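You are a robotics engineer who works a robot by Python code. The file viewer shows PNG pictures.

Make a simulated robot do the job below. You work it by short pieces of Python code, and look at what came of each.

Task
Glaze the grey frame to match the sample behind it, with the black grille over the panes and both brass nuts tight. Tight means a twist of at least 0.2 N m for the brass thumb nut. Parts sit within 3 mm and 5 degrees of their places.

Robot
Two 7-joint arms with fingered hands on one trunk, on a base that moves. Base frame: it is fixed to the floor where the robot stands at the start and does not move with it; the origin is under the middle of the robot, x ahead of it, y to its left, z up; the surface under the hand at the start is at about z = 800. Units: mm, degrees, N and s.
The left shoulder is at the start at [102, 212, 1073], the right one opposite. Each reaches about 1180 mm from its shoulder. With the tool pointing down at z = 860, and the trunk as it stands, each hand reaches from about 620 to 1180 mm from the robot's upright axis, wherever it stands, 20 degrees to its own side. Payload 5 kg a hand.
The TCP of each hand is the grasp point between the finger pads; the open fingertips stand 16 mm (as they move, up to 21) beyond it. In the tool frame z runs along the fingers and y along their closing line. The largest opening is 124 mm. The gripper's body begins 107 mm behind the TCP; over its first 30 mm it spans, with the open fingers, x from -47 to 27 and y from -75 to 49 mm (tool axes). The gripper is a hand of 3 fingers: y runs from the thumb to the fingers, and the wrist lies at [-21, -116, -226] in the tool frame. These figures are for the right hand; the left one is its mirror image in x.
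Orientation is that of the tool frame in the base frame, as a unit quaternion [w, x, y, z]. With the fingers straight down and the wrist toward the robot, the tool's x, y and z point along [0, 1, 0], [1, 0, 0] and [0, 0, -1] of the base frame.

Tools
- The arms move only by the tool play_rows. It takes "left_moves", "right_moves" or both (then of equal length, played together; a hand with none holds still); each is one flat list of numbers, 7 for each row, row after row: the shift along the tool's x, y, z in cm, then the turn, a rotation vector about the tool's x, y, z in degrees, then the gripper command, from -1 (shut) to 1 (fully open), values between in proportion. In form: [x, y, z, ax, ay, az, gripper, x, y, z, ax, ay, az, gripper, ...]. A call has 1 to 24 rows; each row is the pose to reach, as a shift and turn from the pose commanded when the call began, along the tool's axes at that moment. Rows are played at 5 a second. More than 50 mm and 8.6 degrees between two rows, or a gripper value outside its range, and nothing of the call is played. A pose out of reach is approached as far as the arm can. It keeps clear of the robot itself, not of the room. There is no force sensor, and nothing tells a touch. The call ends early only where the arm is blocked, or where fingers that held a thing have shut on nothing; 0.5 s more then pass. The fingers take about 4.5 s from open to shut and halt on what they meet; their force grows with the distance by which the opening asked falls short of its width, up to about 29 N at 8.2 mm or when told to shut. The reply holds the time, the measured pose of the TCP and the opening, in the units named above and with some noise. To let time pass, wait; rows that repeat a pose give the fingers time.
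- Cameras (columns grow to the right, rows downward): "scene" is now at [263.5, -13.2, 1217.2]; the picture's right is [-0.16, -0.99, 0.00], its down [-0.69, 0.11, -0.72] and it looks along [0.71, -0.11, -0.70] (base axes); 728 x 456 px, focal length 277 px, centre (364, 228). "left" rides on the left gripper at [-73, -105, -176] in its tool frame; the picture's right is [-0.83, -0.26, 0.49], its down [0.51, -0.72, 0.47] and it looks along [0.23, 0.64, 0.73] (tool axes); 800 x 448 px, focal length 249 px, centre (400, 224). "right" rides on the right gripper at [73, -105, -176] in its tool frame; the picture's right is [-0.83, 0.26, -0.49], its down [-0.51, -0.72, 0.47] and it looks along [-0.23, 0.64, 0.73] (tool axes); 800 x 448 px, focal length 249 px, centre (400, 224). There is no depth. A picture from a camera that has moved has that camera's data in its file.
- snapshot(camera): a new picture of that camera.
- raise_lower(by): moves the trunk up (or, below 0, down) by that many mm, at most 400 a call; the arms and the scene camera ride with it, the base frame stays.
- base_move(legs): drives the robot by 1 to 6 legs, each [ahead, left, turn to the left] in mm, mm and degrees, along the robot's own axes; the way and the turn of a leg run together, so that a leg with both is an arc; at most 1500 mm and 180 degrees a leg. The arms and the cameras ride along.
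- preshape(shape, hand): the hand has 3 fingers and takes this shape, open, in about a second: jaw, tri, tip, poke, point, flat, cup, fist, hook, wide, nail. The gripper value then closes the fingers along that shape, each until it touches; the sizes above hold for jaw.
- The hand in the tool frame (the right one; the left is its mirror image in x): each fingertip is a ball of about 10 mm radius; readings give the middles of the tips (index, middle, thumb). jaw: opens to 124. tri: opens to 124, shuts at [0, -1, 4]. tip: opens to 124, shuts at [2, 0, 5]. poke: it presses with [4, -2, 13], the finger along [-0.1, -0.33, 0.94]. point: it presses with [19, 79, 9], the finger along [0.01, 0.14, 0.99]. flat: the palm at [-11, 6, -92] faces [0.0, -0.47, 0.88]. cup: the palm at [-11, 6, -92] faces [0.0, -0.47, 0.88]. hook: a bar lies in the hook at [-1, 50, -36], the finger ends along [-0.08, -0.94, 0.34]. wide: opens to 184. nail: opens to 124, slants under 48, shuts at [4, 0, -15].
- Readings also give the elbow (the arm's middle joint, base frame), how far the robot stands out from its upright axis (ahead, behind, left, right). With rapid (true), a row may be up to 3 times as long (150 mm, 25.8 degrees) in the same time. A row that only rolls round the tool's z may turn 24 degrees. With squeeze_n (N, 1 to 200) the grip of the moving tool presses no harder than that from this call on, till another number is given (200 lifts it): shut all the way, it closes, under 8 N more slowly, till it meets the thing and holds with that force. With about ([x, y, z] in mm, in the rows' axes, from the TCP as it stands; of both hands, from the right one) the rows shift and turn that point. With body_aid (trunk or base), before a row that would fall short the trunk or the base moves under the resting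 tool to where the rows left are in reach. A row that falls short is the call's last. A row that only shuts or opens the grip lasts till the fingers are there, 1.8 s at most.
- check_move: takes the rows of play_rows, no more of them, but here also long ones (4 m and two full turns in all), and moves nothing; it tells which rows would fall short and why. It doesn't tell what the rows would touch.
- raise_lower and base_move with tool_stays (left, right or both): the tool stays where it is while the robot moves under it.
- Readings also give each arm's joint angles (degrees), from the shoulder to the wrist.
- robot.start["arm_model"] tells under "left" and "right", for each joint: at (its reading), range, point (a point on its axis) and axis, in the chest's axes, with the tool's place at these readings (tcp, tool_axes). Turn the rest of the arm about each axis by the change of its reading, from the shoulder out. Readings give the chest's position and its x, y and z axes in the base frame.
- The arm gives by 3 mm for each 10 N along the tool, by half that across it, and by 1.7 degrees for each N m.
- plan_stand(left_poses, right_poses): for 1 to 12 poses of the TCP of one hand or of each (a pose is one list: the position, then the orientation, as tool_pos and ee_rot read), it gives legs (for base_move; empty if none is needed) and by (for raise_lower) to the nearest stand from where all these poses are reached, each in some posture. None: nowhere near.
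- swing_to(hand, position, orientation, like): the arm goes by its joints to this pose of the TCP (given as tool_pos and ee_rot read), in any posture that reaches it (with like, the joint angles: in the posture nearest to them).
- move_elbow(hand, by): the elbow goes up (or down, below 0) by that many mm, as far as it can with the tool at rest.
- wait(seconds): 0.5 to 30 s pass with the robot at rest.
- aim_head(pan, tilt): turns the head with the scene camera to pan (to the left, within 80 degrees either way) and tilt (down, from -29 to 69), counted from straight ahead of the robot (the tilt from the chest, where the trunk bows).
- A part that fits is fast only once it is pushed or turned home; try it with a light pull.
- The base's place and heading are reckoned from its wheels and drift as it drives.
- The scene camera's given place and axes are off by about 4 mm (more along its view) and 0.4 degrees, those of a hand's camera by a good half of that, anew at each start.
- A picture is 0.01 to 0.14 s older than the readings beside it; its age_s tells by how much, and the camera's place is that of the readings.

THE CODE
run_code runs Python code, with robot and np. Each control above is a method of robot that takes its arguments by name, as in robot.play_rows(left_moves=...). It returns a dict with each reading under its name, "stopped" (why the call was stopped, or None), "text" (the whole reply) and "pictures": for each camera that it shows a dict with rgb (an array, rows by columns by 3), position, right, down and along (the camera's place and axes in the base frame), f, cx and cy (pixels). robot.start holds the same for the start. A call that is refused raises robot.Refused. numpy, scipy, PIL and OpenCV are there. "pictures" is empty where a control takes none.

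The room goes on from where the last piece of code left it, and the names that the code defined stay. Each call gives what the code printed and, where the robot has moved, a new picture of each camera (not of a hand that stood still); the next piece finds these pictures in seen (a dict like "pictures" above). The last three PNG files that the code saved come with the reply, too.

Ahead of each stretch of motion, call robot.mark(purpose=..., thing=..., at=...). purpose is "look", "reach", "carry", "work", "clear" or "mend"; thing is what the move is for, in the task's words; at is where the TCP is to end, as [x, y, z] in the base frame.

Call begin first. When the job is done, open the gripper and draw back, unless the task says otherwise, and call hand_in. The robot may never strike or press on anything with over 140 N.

Request:
begin()

```text
The code runs in /workdir/runs/start0.
time_s: 0.0
left_tool_pos: [790.6, 210.7, 1068.3]
left_ee_rot: [0.0, 0.707, 0.707, 0.0]
left_grip_width: 123.3
left_shape: jaw
left_fingertips: [[-8.8, 70.5, 3.5], [15.4, 70.9, 4.7], [0.5, -71.3, 1.3]]
left_joint angles: [105.8, 32.6, -29.0, 105.6, 46.5, -115.2, 36.5]
left_elbow: [497.4, 457.9, 954.9]
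right_tool_pos: [604.1, -417.8, 1117.4]
right_ee_rot: [0.0, 0.707, 0.707, 0.0]
right_grip_width: 123.6
right_shape: jaw
right_fingertips: [[8.9, 71.1, 3.9], [-16.0, 72.2, 4.0], [0.2, -72.2, 1.9]]
right_joint angles: [42.6, 108.5, 19.5, 120.1, 97.6, -71.0, 36.8]
right_elbow: [117.6, -664.1, 1236.8]
trunk travel left (down, up): [-261.0, 302.0]
robot x, y, heading: [-1.2, 3.1, -0.2]
stands out: [886.0, 299.0, 549.0, 754.0]
chest position: [86.5, 0.5, 1084.6]
chest axes: [[0.8005, 0.0, -0.5994], [0.0, 1.0, 0.0], [0.5994, 0.0, 0.8005]]
head pan, tilt: [-9.1, 44.2]
at 0 s; pictures: scene, right, left
```

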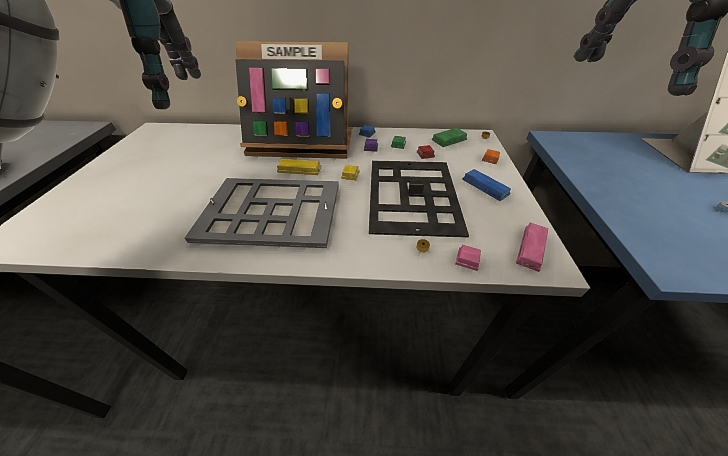

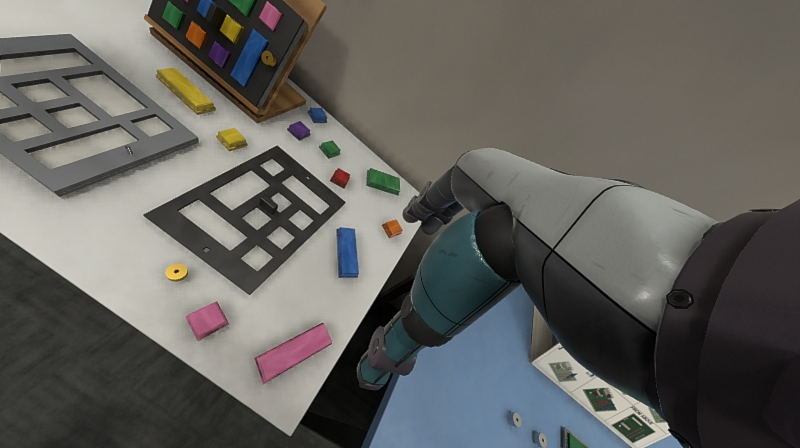

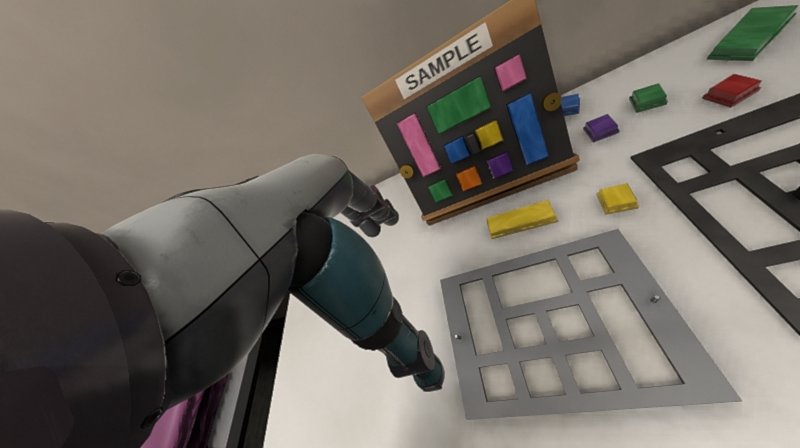

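```python
import numpy as np, cv2, json, os
from PIL import Image
S=robot.start
print(S.keys())
for k,p in S['pictures'].items():
    print(k,{a:(b if a!='rgb' else b.shape) for a,b in p.items()})
print(S['arm_model'])
def save(img,name,box=None,s=3):
    if box is not None:
        x0,y0,x1,y1=box; img=img[y0:y1,x0:x1]
    im=cv2.resize(np.ascontiguousarray(img),None,fx=s,fy=s,interpolation=cv2.INTER_CUBIC)
    Image.fromarray(im).save(name)
P0=S['pictures']
save(P0['scene']['rgb'],'a.png',(170,30,570,290),4)
save(P0['left']['rgb'],'b.png',(350,0,800,448),3)
save(P0['right']['rgb'],'c.png',(0,0,450,448),3)
print(os.listdir('.'))
```

```text
dict_keys(['stopped', 'text', 'time_s', 'left_tool_pos', 'left_ee_rot', 'left_grip_width', 'left_shape', 'left_fingertips', 'left_joint angles', 'left_elbow', 'right_tool_pos', 'right_ee_rot', 'right_grip_width', 'right_shape', 'right_fingertips', 'right_joint angles', 'right_elbow', 'trunk travel left (down, up)', 'robot x, y, heading', 'stands out', 'chest position', 'chest axes', 'head pan, tilt', 'pictures', 'arm_model'])
scene {'position': array([ 263.5,  -13.2, 1217.2]), 'right': array([-0.1588, -0.9873,  0.    ]), 'down': array([-0.6889,  0.1108, -0.7163]), 'along': array([ 0.7072, -0.1138, -0.6978]), 'f': 276.7, 'cx': 364.0, 'cy': 228.0, 'age_s': 0.043, 'rgb': (456, 728, 3)}
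right {'position': array([ 500. , -345. , 1292.6]), 'right': array([ 0.2626, -0.8296,  0.4927]), 'down': array([-0.7217, -0.5078, -0.4703]), 'along': array([ 0.6404, -0.232 , -0.7321]), 'f': 249.2, 'cx': 400.0, 'cy': 224.0, 'age_s': 0.03, 'rgb': (448, 800, 3)}
left {'position': array([ 685.2,  137.7, 1244.4]), 'right': array([-0.2614, -0.8298, -0.493 ]), 'down': array([-0.7222,  0.507 , -0.4704]), 'along': array([ 0.6404,  0.2331, -0.7318]), 'f': 249.2, 'cx': 400.0, 'cy': 224.0, 'age_s': 0.044, 'rgb': (448, 800, 3)}
{'left': {'at': [105.78, 32.58, -28.99, 105.64, 46.46, -115.17, 36.51], 'range': [[-66.0, 170.0], [-23.0, 147.0], [-147.0, 147.0], [2.0, 144.0], [-164.0, 164.0], [-115.0, 115.0], [-172.0, 172.0]], 'point': [[20.0, 127.9, 0.0], [20.0, 211.7, 0.0], [136.4, 289.0, 32.9], [408.4, 454.7, 142.4], [407.5, 393.3, 274.6], [345.7, 231.6, 520.0], [398.5, 231.6, 504.7]], 'axis': [[0.0, -1.0, 0.0], [-0.2719, 0.0, 0.9623], [-0.8109, -0.5385, -0.2292], [0.5851, -0.7371, -0.3383], [0.2058, 0.5384, -0.8172], [-0.1656, -0.8038, -0.5713], [-0.9604, -0.0001, 0.2785]], 'slides': [False, False, False, False, False, False, False], 'tcp': [573.5, 210.2, 408.9], 'tool_axes': [[-0.0001, 1.0, 0.0], [0.8004, 0.0001, 0.5994], [0.5994, 0.0, -0.8004]]}, 'right': {'at': [42.61, 108.49, 19.46, 120.09, 97.6, -71.0, 36.81], 'range': [[-66.0, 170.0], [-23.0, 147.0], [-147.0, 147.0], [2.0, 144.0], [-164.0, 164.0], [-115.0, 115.0], [-172.0, 172.0]], 'point': [[20.0, -128.0, 0.0], [20.0, -211.7, 0.0], [-10.8, -347.9, 33.5], [-65.5, -661.7, 142.9], [10.4, -609.1, 255.8], [167.4, -438.9, 446.9], [220.3, -438.9, 431.7]], 'axis': [[0.0, -1.0, 0.0], [-0.7359, 0.0, -0.6771], [-0.2147, -0.9484, 0.2334], [-0.8506, 0.299, 0.4325], [0.523, 0.5668, 0.6366], [0.1668, -0.8004, 0.5757], [0.9606, 0.0002, -0.278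]], 'slides': [False, False, False, False, False, False, False], 'tcp': [395.3, -417.5, 336.0], 'tool_axes': [[-0.0003, 1.0, -0.0002], [0.8001, 0.0003, 0.5998], [0.5998, 0.0, -0.8001]]}}
['now.json', '.link', '.new', 'a.png', '.mark', 'c.png', '.shown', 'printed.txt', 'pics', 'b.png']
at 0 s; pictures: a.png, b.png, c.png
```

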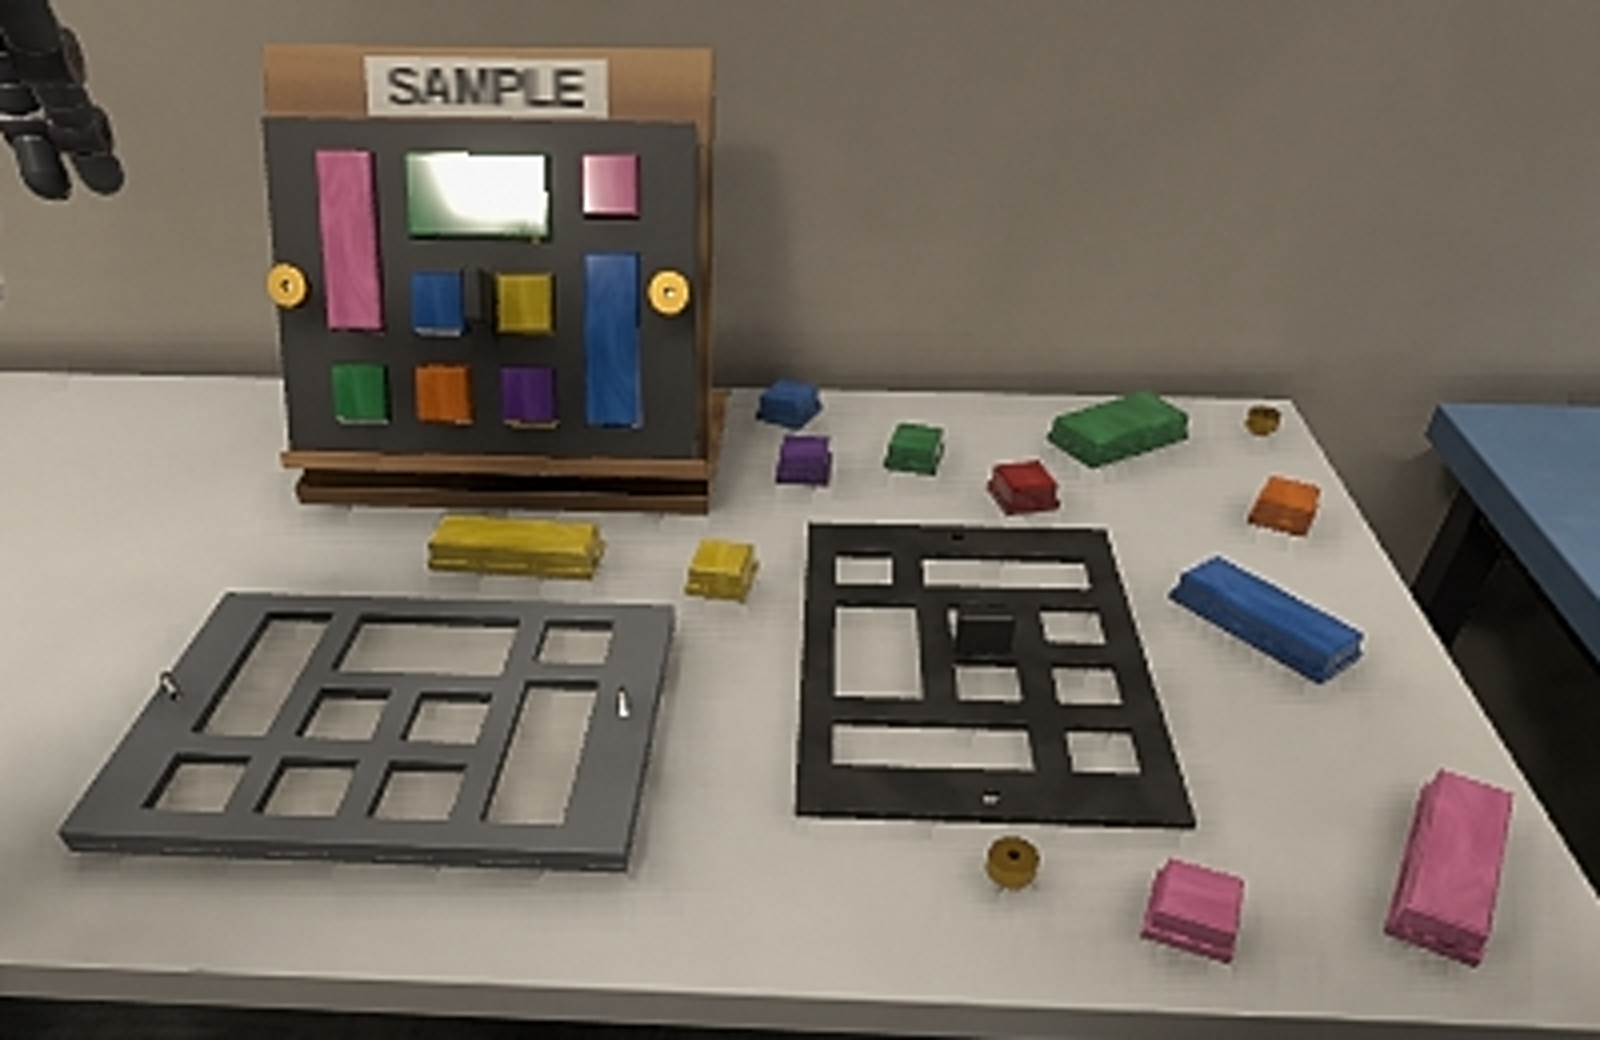

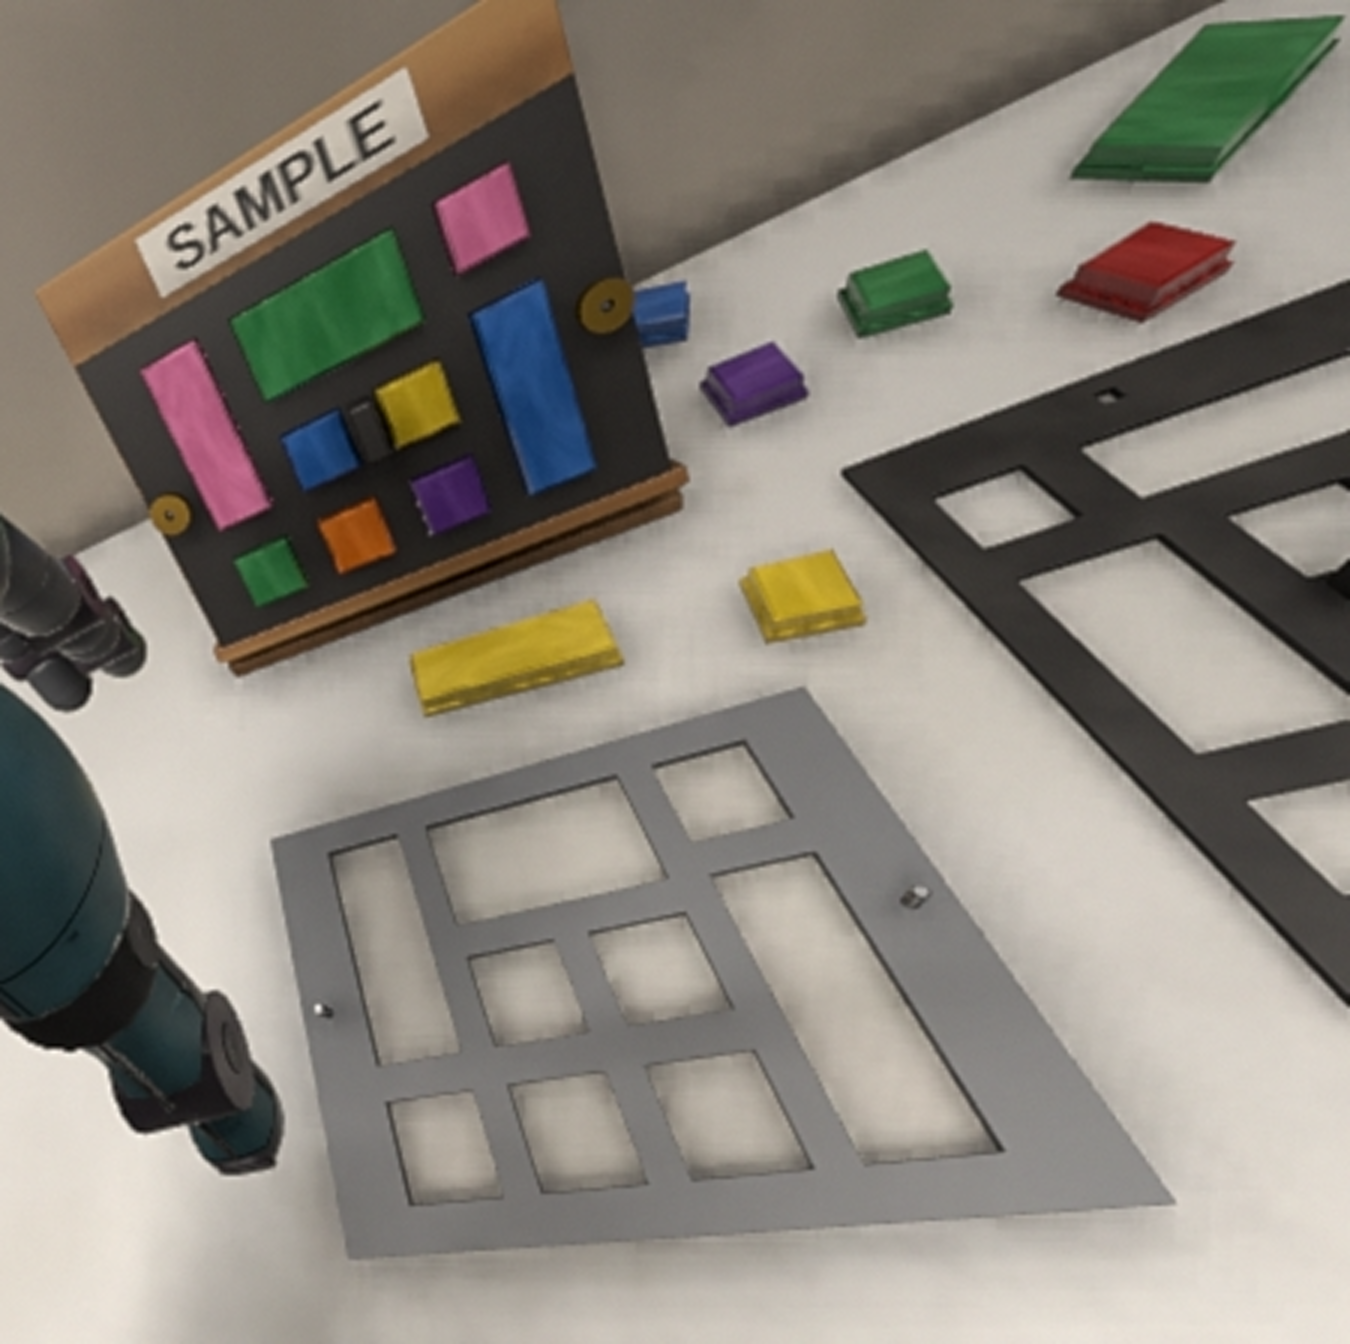

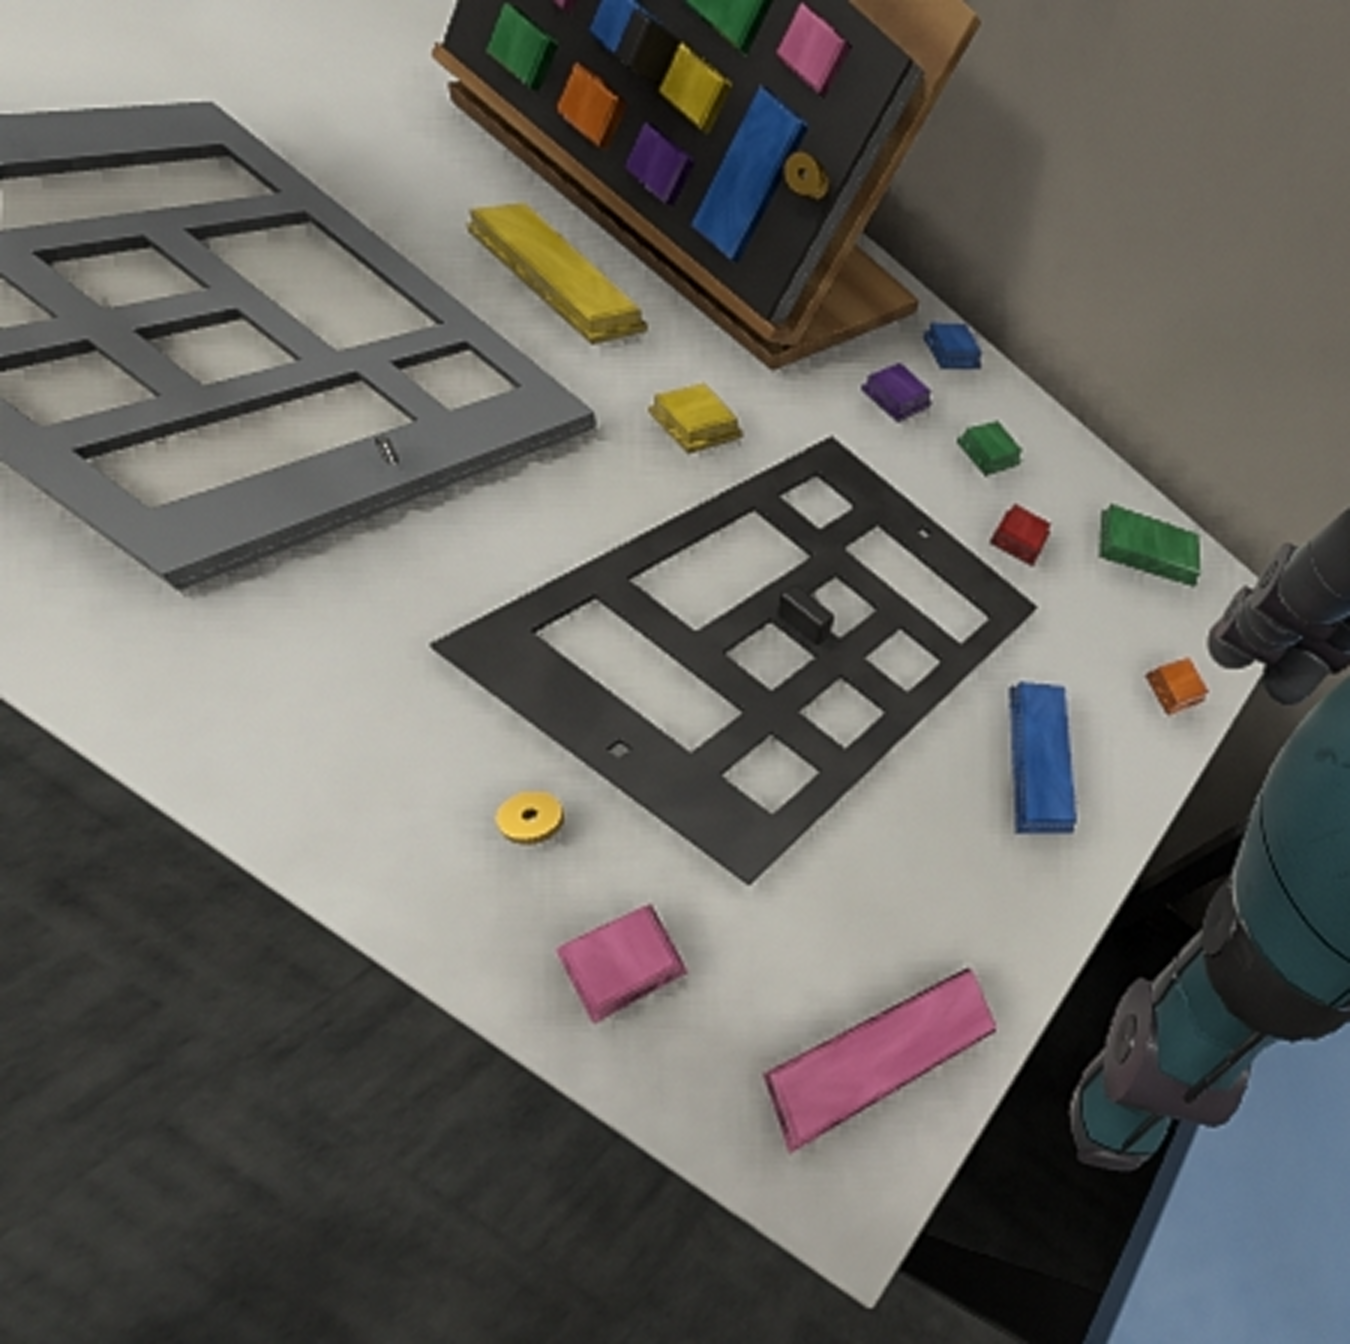

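```python
def snap(cam,n=6):
    ims=[];ps=[]
    for i in range(n):
        r=robot.snapshot(camera=cam); p=r['pictures'][cam]; ims.append(p['rgb'].astype(float)); ps.append(p)
    q=dict(ps[-1]); q['rgbf']=np.mean(ims,0); q['rgb']=np.clip(np.round(q['rgbf']),0,255).astype(np.uint8)
    for k in ['position','right','down','along']:
        q[k]=np.mean([p[k] for p in ps],0)
    q['std']=np.std(ims,0).mean()
    q['pstd']=np.std([p['position'] for p in ps],0)
    q['r']={k:v for k,v in r.items() if k!='pictures'}
    return q
import time
t=time.time()
A={c:snap(c,8) for c in ['scene','left','right']}
print(time.time()-t)
for c in A: print(c,A[c]['std'],A[c]['pstd'],A[c]['position'])
print(A['left']['r'])
save(A['scene']['rgb'],'a.png',(330,110,570,280),6)
save(A['scene']['rgb'],'b.png',(170,140,370,260),7)
save(A['right']['rgb'],'c.png',(200,90,420,290),6)
```

```text
11.827717304229736
scene 0.6894756069502241 [0.00000000e+00 1.77635684e-15 0.00000000e+00] [ 263.5  -13.2 1217.2]
left 4.2394522546726225 [1.13686838e-13 2.84217094e-14 2.27373675e-13] [ 685.2  137.7 1244.4]
right 6.589537126708203 [0.00000000e+00 0.00000000e+00 2.27373675e-13] [ 500.  -345.  1292.6]
{'stopped': None, 'text': 'taken', 'taken': ''}
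at 0 s; pictures: a.png, b.png, c.png
```

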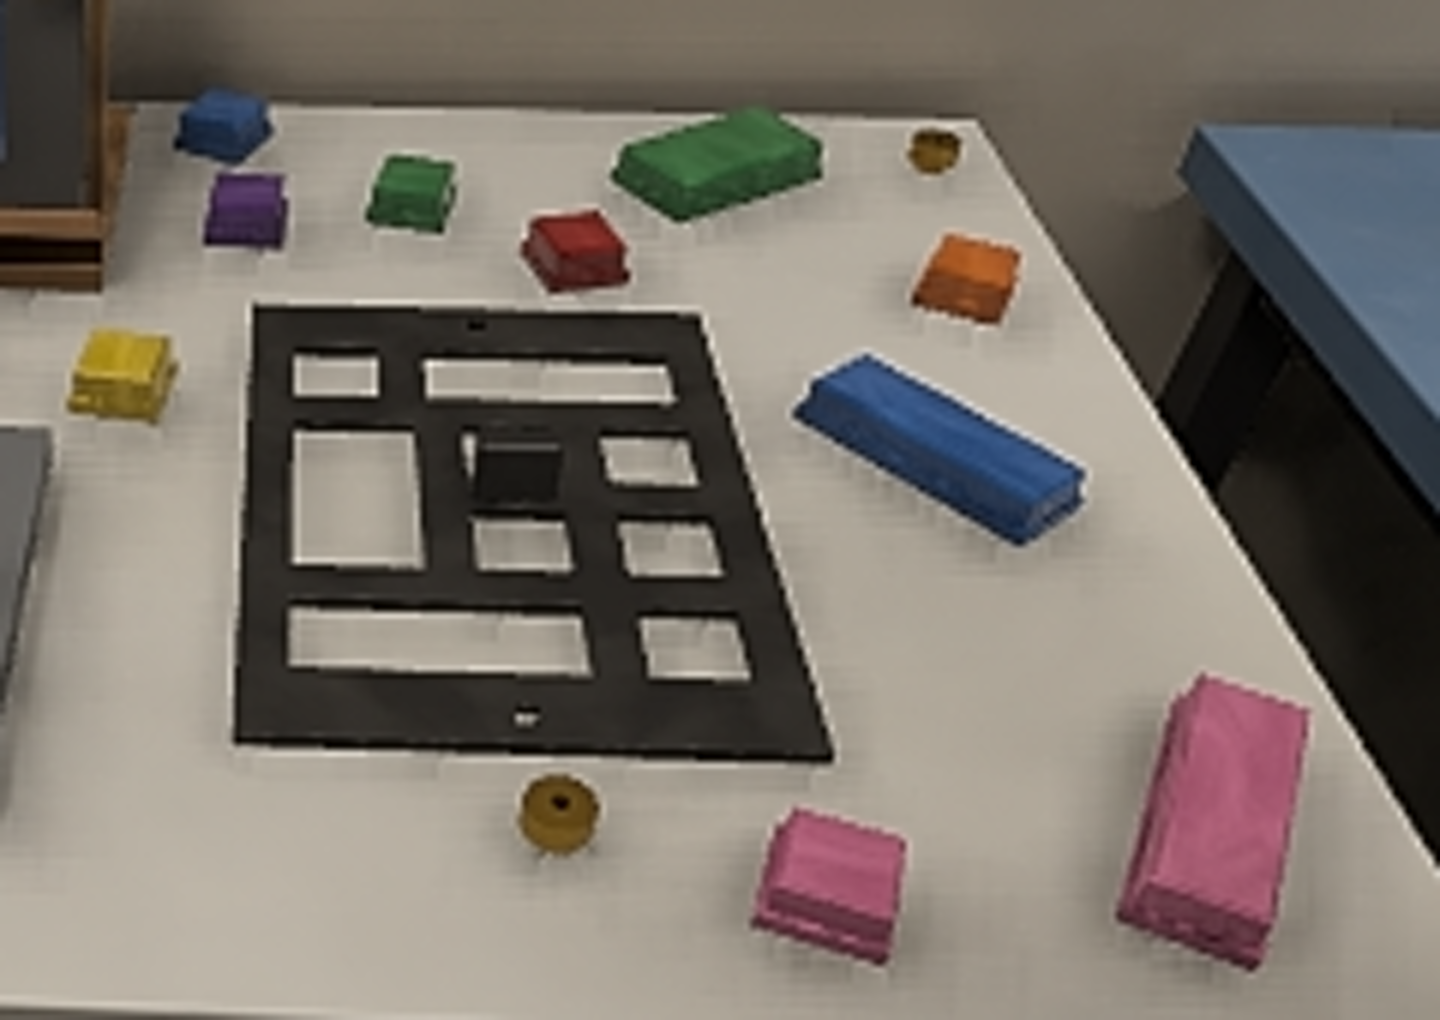

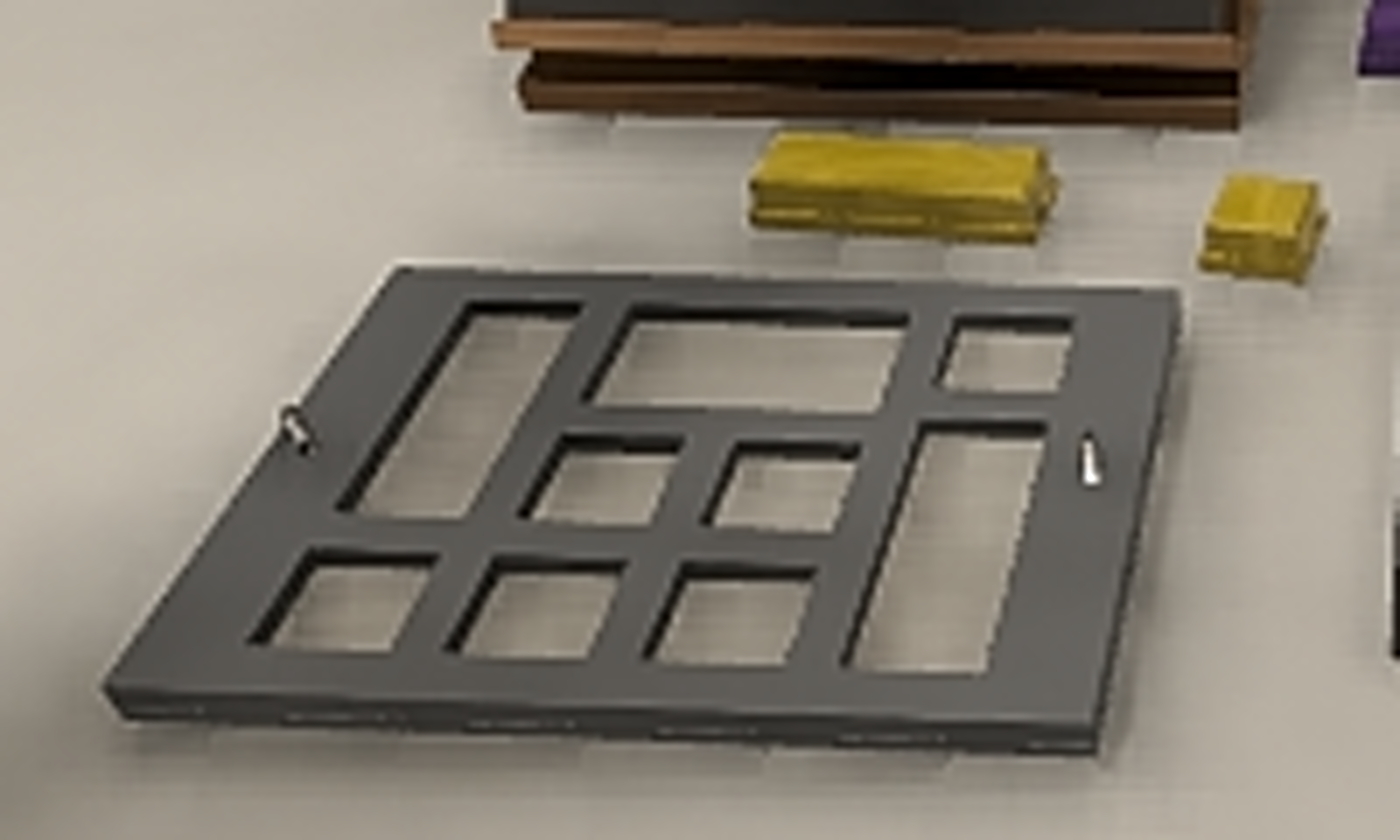

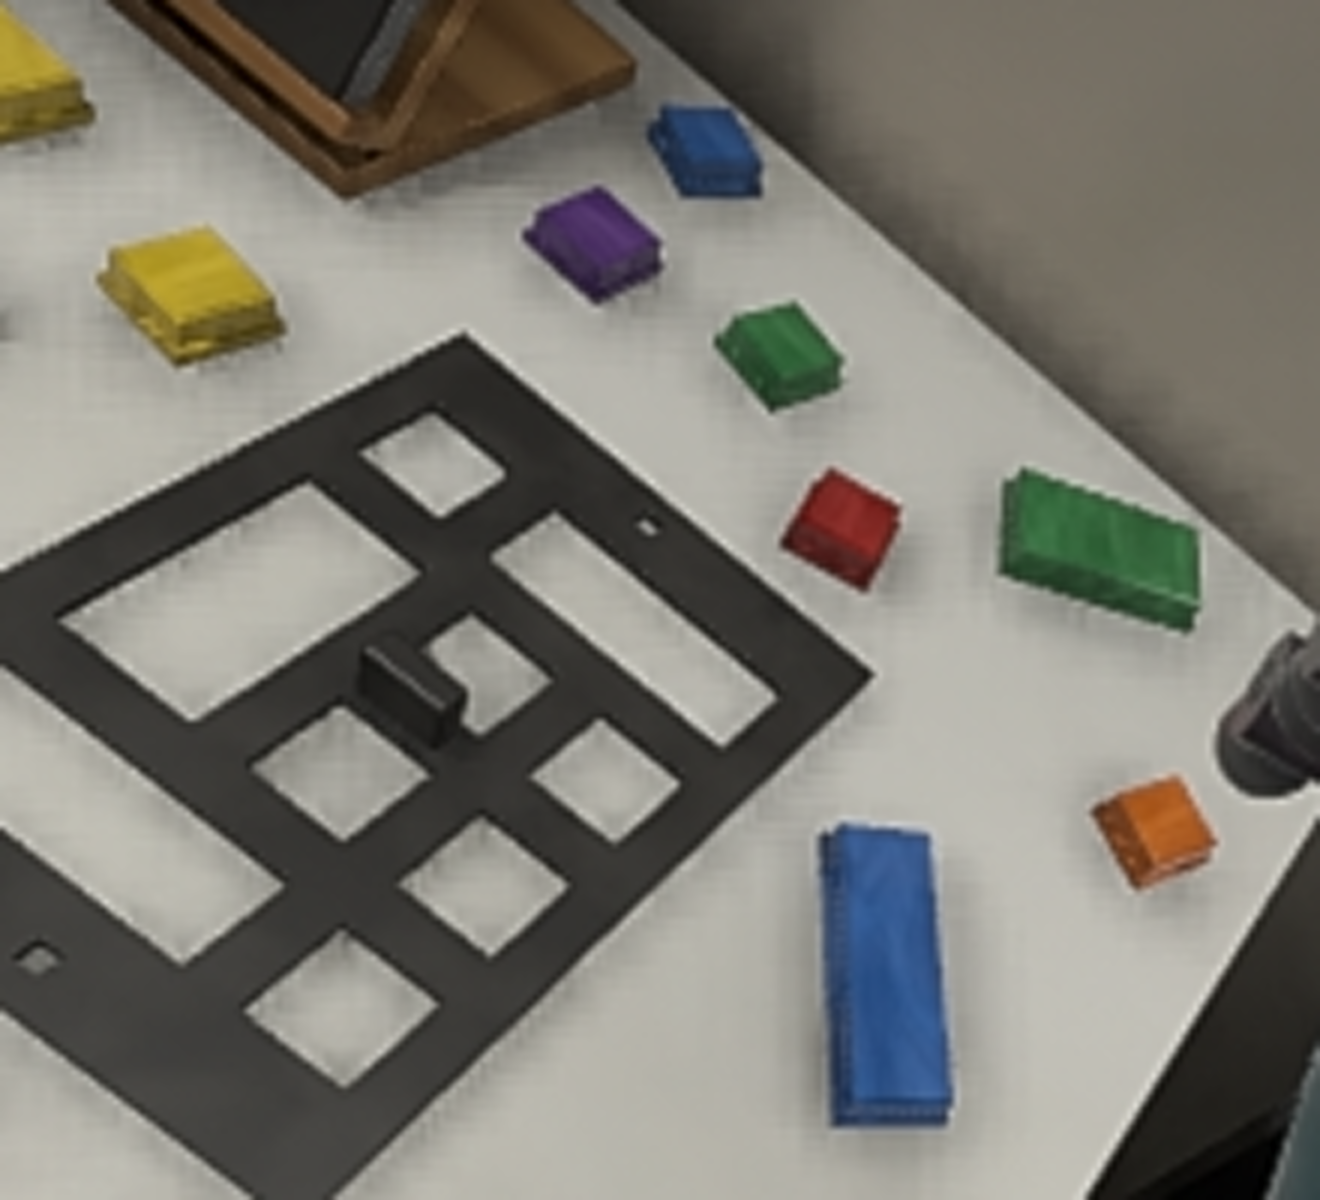

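```python
from scipy.spatial.transform import Rotation as Rot
from scipy.optimize import least_squares
from scipy.ndimage import map_coordinates, gaussian_filter
np.set_printoptions(precision=2,suppress=True,linewidth=160)
def camR(p): 
    M=np.array([p['right'],p['down'],p['along']]).T
    U,_,Vt=np.linalg.svd(M); return U@Vt
def ray(p,u,v):
    d=camR(p)@np.array([(u-p['cx'])/p['f'],(v-p['cy'])/p['f'],1.]); return d/np.linalg.norm(d)
def proj(p,X):
    Y=(np.asarray(X,float)-p['position'])@camR(p)
    return np.stack([p['cx']+p['f']*Y[...,0]/Y[...,2],p['cy']+p['f']*Y[...,1]/Y[...,2]],-1)
def onz(p,u,v,z):
    d=ray(p,u,v); return p['position']+d*(z-p['position'][2])/d[2]
def tri(obs):
    M=np.zeros((3,3));b=np.zeros(3)
    for p,(u,v) in obs:
        d=ray(p,u,v);Q=np.eye(3)-np.outer(d,d);M+=Q;b+=Q@p['position']
    X=np.linalg.solve(M,b)
    return X,[np.round(proj(p,X)-uv,1) for p,uv in obs]
sc=lambda x,y:(A['scene'],np.array([170+x/7,140+y/7]))
lf=lambda x,y:(A['left'],np.array([350+x/3,y/3]))
rt=lambda x,y:(A['right'],np.array([x/3,y/3]))
sa=lambda x,y:(A['scene'],np.array([330+x/6,110+y/6]))
print(tri([sc(397,266),lf(271,840),rt(211,101)]))
print(tri([sc(1181,289),lf(806,686),rt(594,413)]))
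print(tri([sc(1098,725),lf(1177,1203),rt(168,573)]))
print(tri([sc(103,685),lf(348,1259)]))
print('grille')
print(tri([sa(253,304),lf(842,470),rt(832,436)]))
print(tri([sa(702,314),rt(1036,606)]))
print(tri([sa(834,760),rt(750,884)]))
print(tri([sa(234,740),rt(431,645)]))
print('table corner',tri([(A['scene'],np.array([589.5,289])),rt(872,1308)]))
def ortho(p,z,xr,yr,s=2):
    xs=xr[1]-(np.arange(int((xr[1]-xr[0])*s))+.5)/s; ys=yr[1]-(np.arange(int((yr[1]-yr[0])*s))+.5)/s
    X,Y=np.meshgrid(xs,ys,indexing='ij')
    uv=proj(p,np.stack([X,Y,np.full_like(X,z)],-1))-.5
    return cv2.remap(p['rgb'],uv[...,0].astype(np.float32),uv[...,1].astype(np.float32),cv2.INTER_CUBIC)
def grid(im,xr,yr,s,step=50):
    im=im.copy()
    for x in range(int(np.ceil(xr[0]/step))*step,int(xr[1])+1,step):
        r=int((xr[1]-x)*s); cv2.line(im,(0,r),(12,r),(255,0,0),1); cv2.putText(im,str(x),(14,r+4),0,.45,(255,0,0),1)
        for y in range(int(np.ceil(yr[0]/step))*step,int(yr[1])+1,step):
            c=int((yr[1]-y)*s); cv2.drawMarker(im,(c,r),(255,0,0),cv2.MARKER_CROSS,6)
    for y in range(int(np.ceil(yr[0]/step))*step,int(yr[1])+1,step):
        c=int((yr[1]-y)*s); cv2.putText(im,str(y),(c-14,14),0,.45,(255,0,0),1)
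    return im
xr=(500,1150);yr=(-500,300)
for c,n in zip(['scene','left','right'],'abc'):
    Image.fromarray(grid(ortho(A[c],815,xr,yr,2),xr,yr,2)).save(n+'.png')
```

```text
(array([887.28, 232.4 , 824.16]), [array([-0.2,  1.3]), array([ 0.8, -1.8]), array([-1.9, -1.8])])
(array([831.54, -41.35, 820.82]), [array([-0.1,  1.8]), array([ 1.1, -2.7]), array([-1.2, -1.4])])
(array([631. ,   1.3, 819.7]), [array([-0.4,  1.6]), array([ 1.2, -3.8]), array([-2.2, -1.2])])
(array([687.28, 275.01, 827.  ]), [array([-1.3,  0.1]), array([ 1.2, -1.1])])
grille
(array([ 934.38, -144.3 ,  807.59]), [array([-0. ,  1.9]), array([ 0.9, -3.4]), array([-1.1, -0.9])])
(array([ 889.72, -346.96,  813.78]), [array([0.5, 0.5]), array([-0.1, -0.8])])
(array([ 618.53, -291.64,  805.41]), [array([1.1, 0.8]), array([-0.1, -1.6])])
(array([659.28, -88.93, 807.06]), [array([0.7, 0.8]), array([-0.2, -1.4])])
table corner (array([ 469.91, -453.25,  798.13]), [array([2. , 0.9]), array([-0.2, -2.5])])
at 0 s; pictures: a.png, b.png, c.png
```

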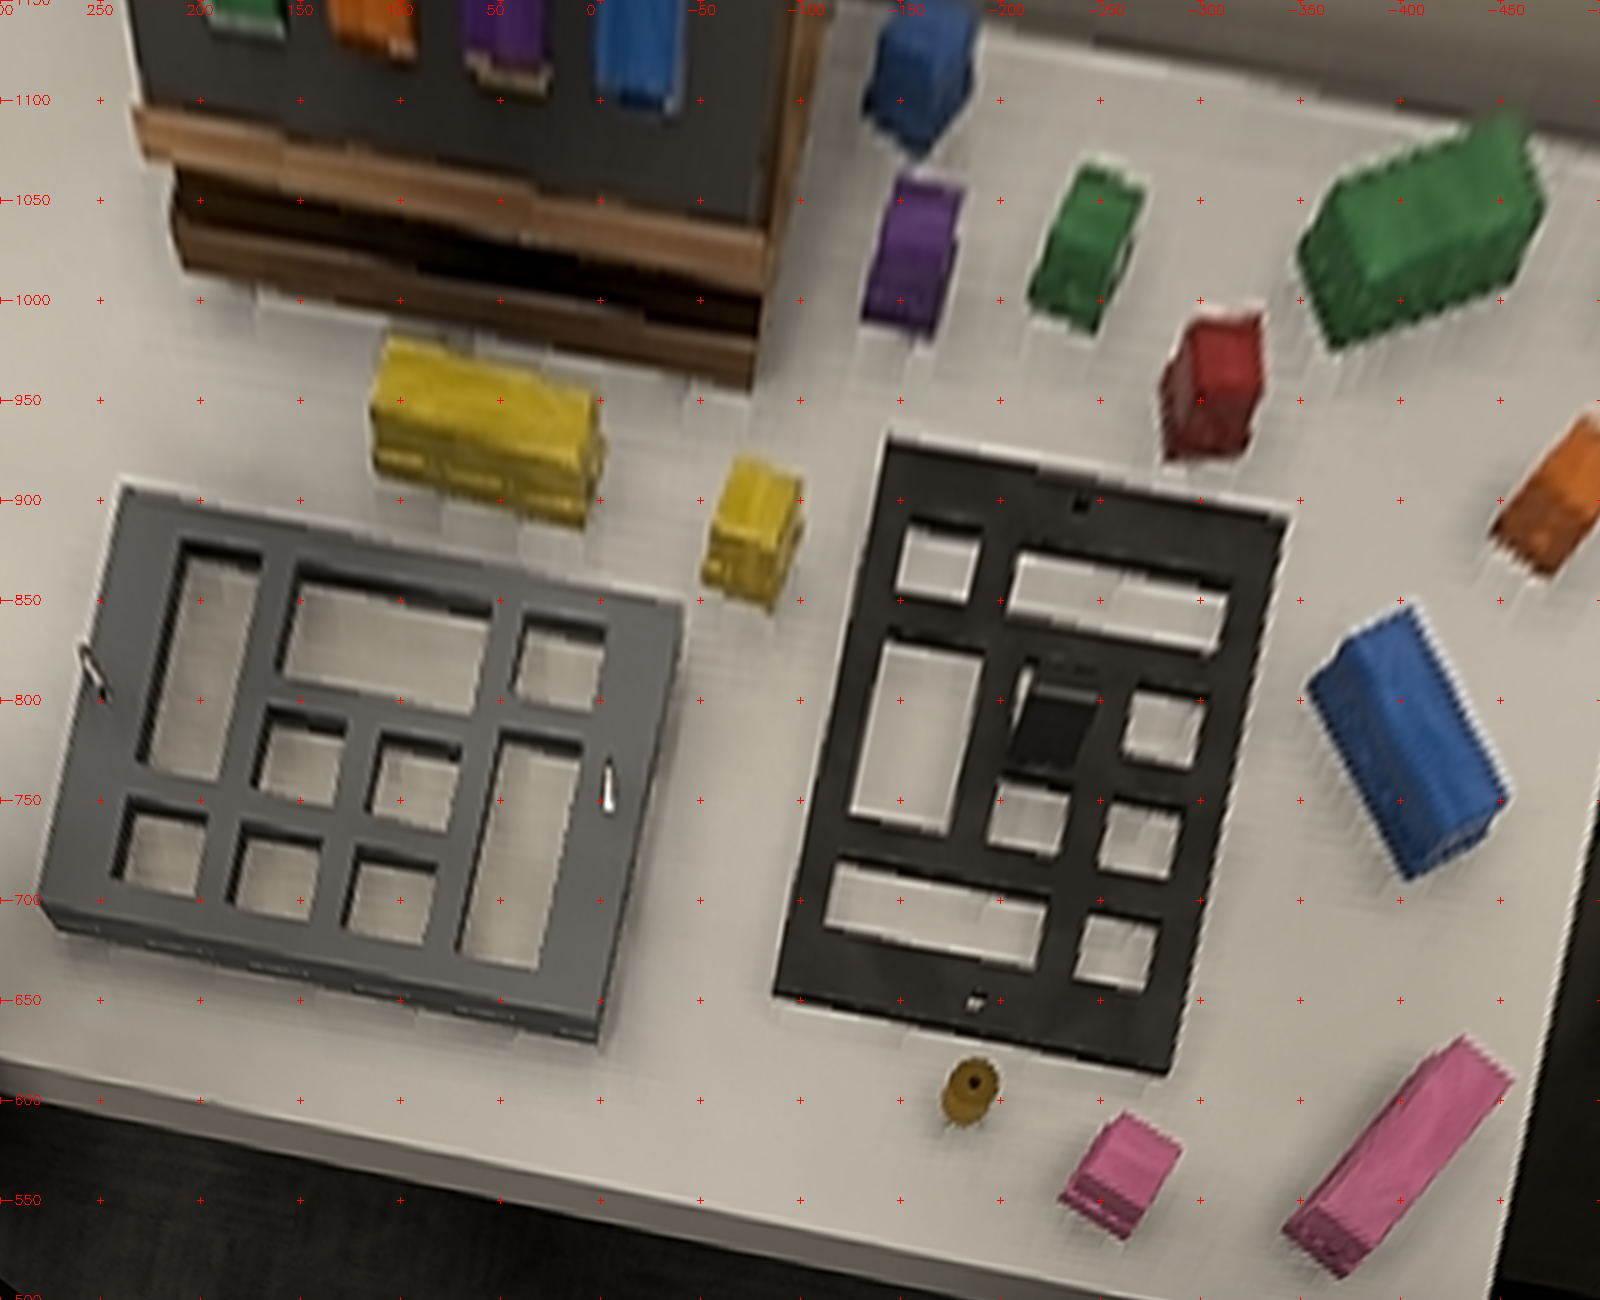

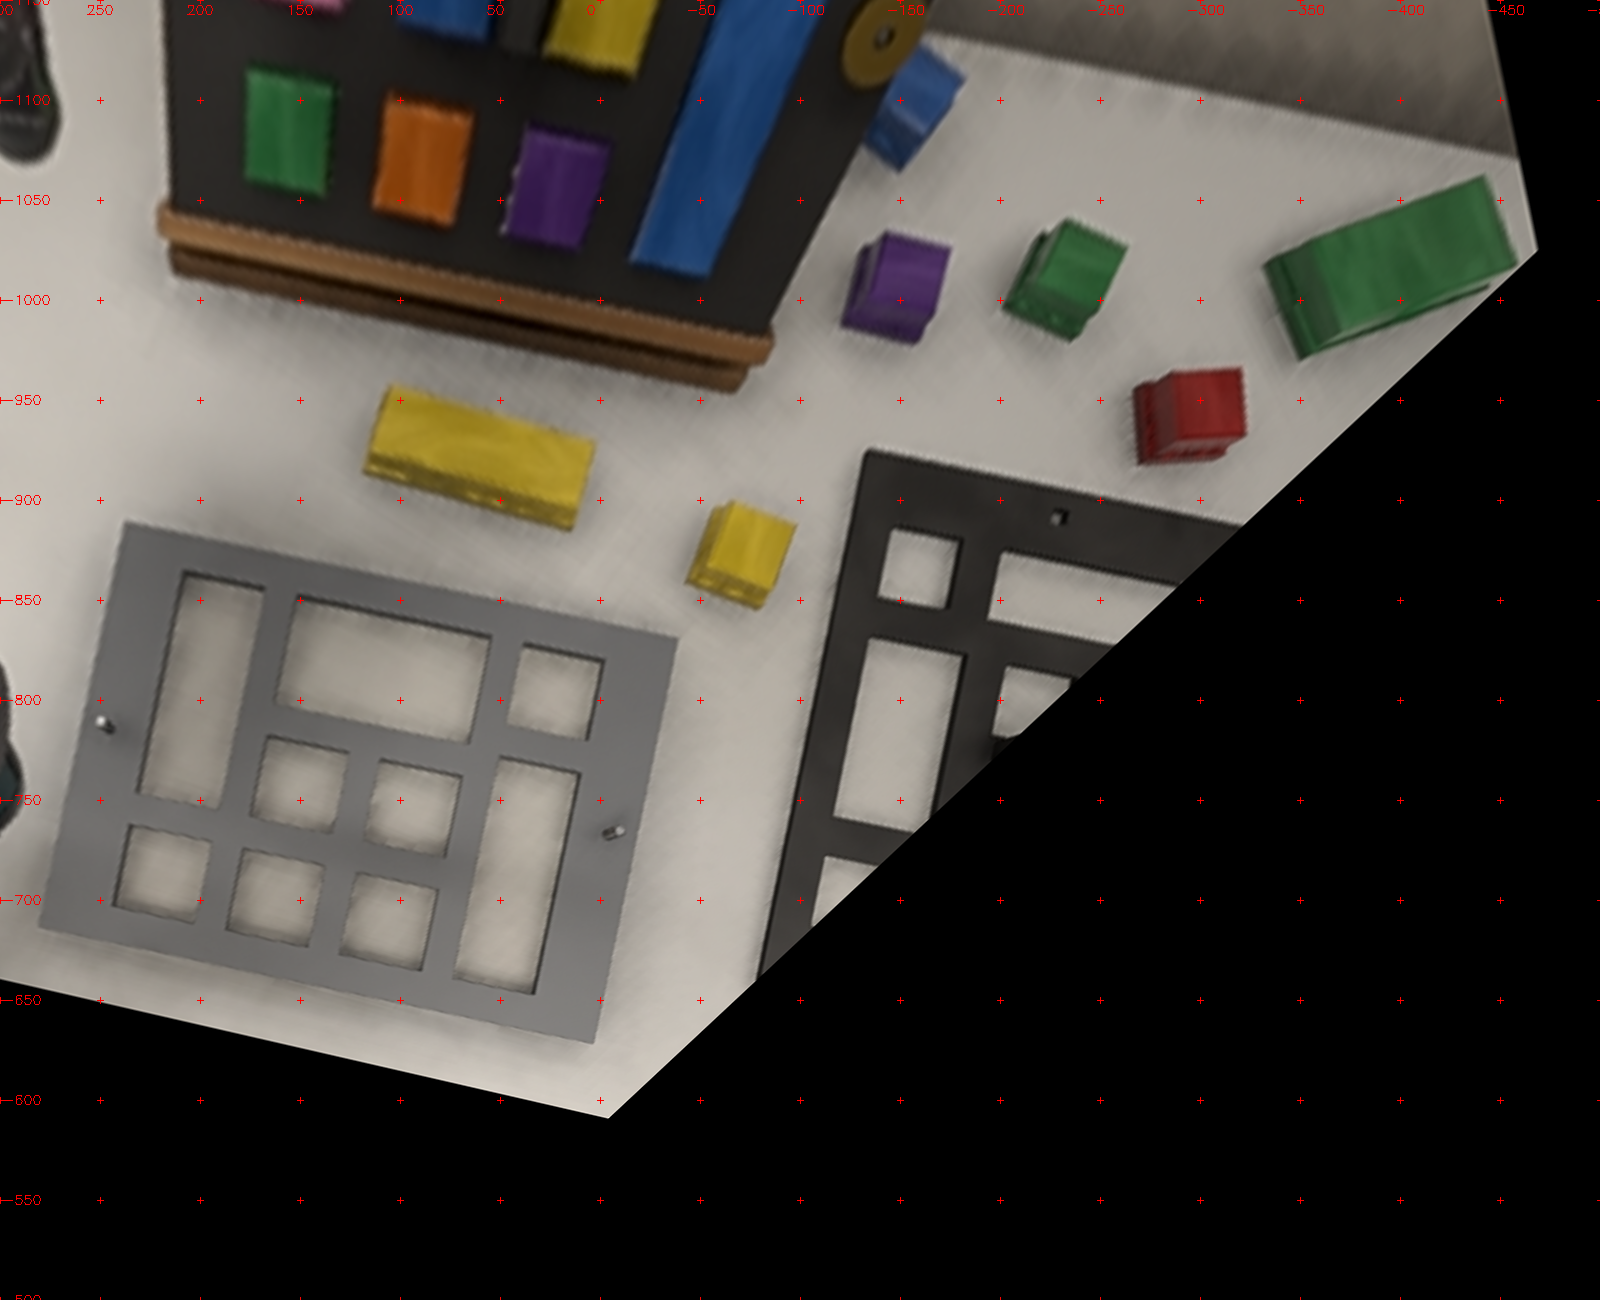

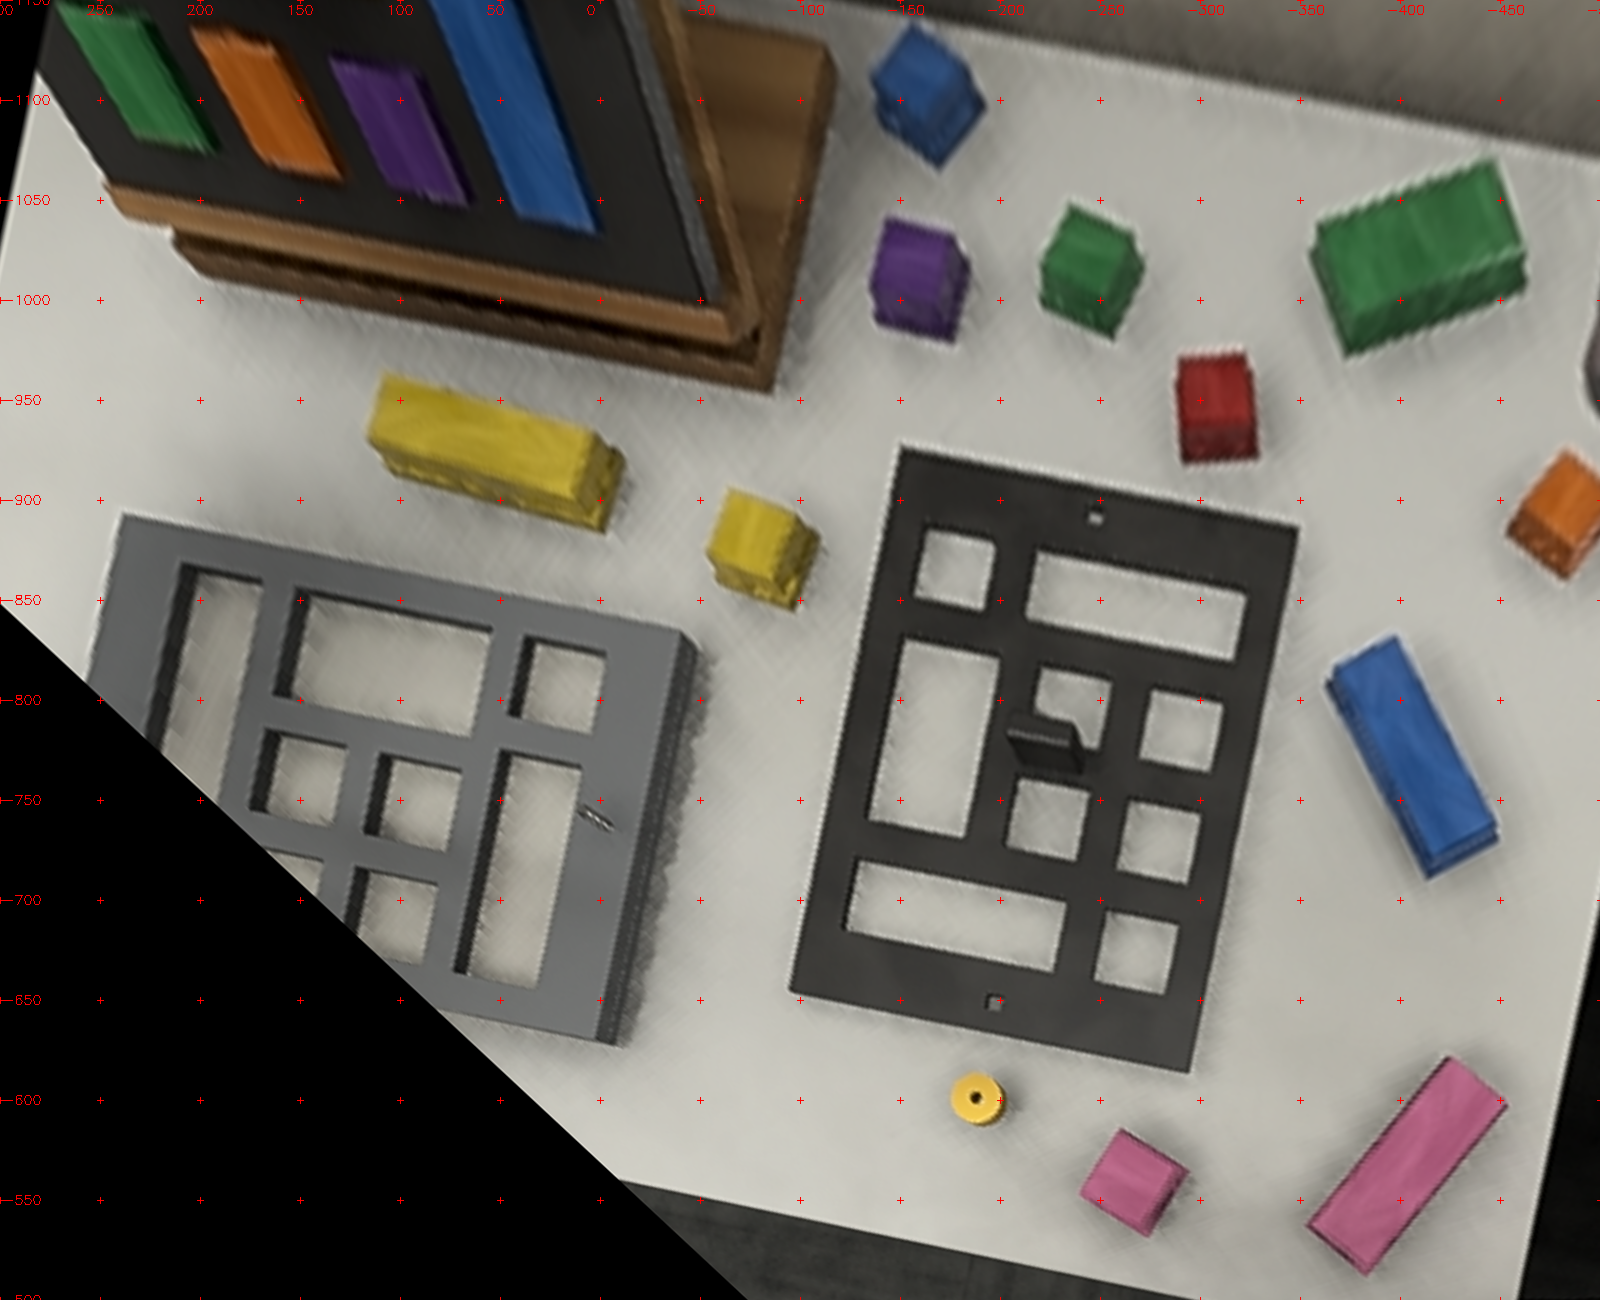

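```python
def R2(a):
    a=np.radians(a); return np.array([[np.cos(a),-np.sin(a),0],[np.sin(a),np.cos(a),0],[0,0,1]])
def orthoL(p,c,yaw,z,ha,hb,s=4,gridstep=10):
    a=ha-(np.arange(int(2*ha*s))+.5)/s; b=hb-(np.arange(int(2*hb*s))+.5)/s
    Aa,Bb=np.meshgrid(a,b,indexing='ij')
    X=np.stack([Aa,Bb,0*Aa],-1)@R2(yaw).T+np.array([c[0],c[1],z])
    uv=proj(p,X)-.5
    im=cv2.remap(p['rgb'],uv[...,0].astype(np.float32),uv[...,1].astype(np.float32),cv2.INTER_CUBIC)
    if gridstep: im=grid(im,(-ha,ha),(-hb,hb),s,gridstep)
    return im
Image.fromarray(orthoL(A['left'],(758,121),-11.8,821,115,150,5,20)).save('a.png')
Image.fromarray(orthoL(A['right'],(775,-220),78.5,807,115,150,5,20)).save('b.png')
save(A['right']['rgb'],'c.png',(130,0,340,135),7)
```

```text
at 0 s; pictures: a.png, b.png, c.png
```

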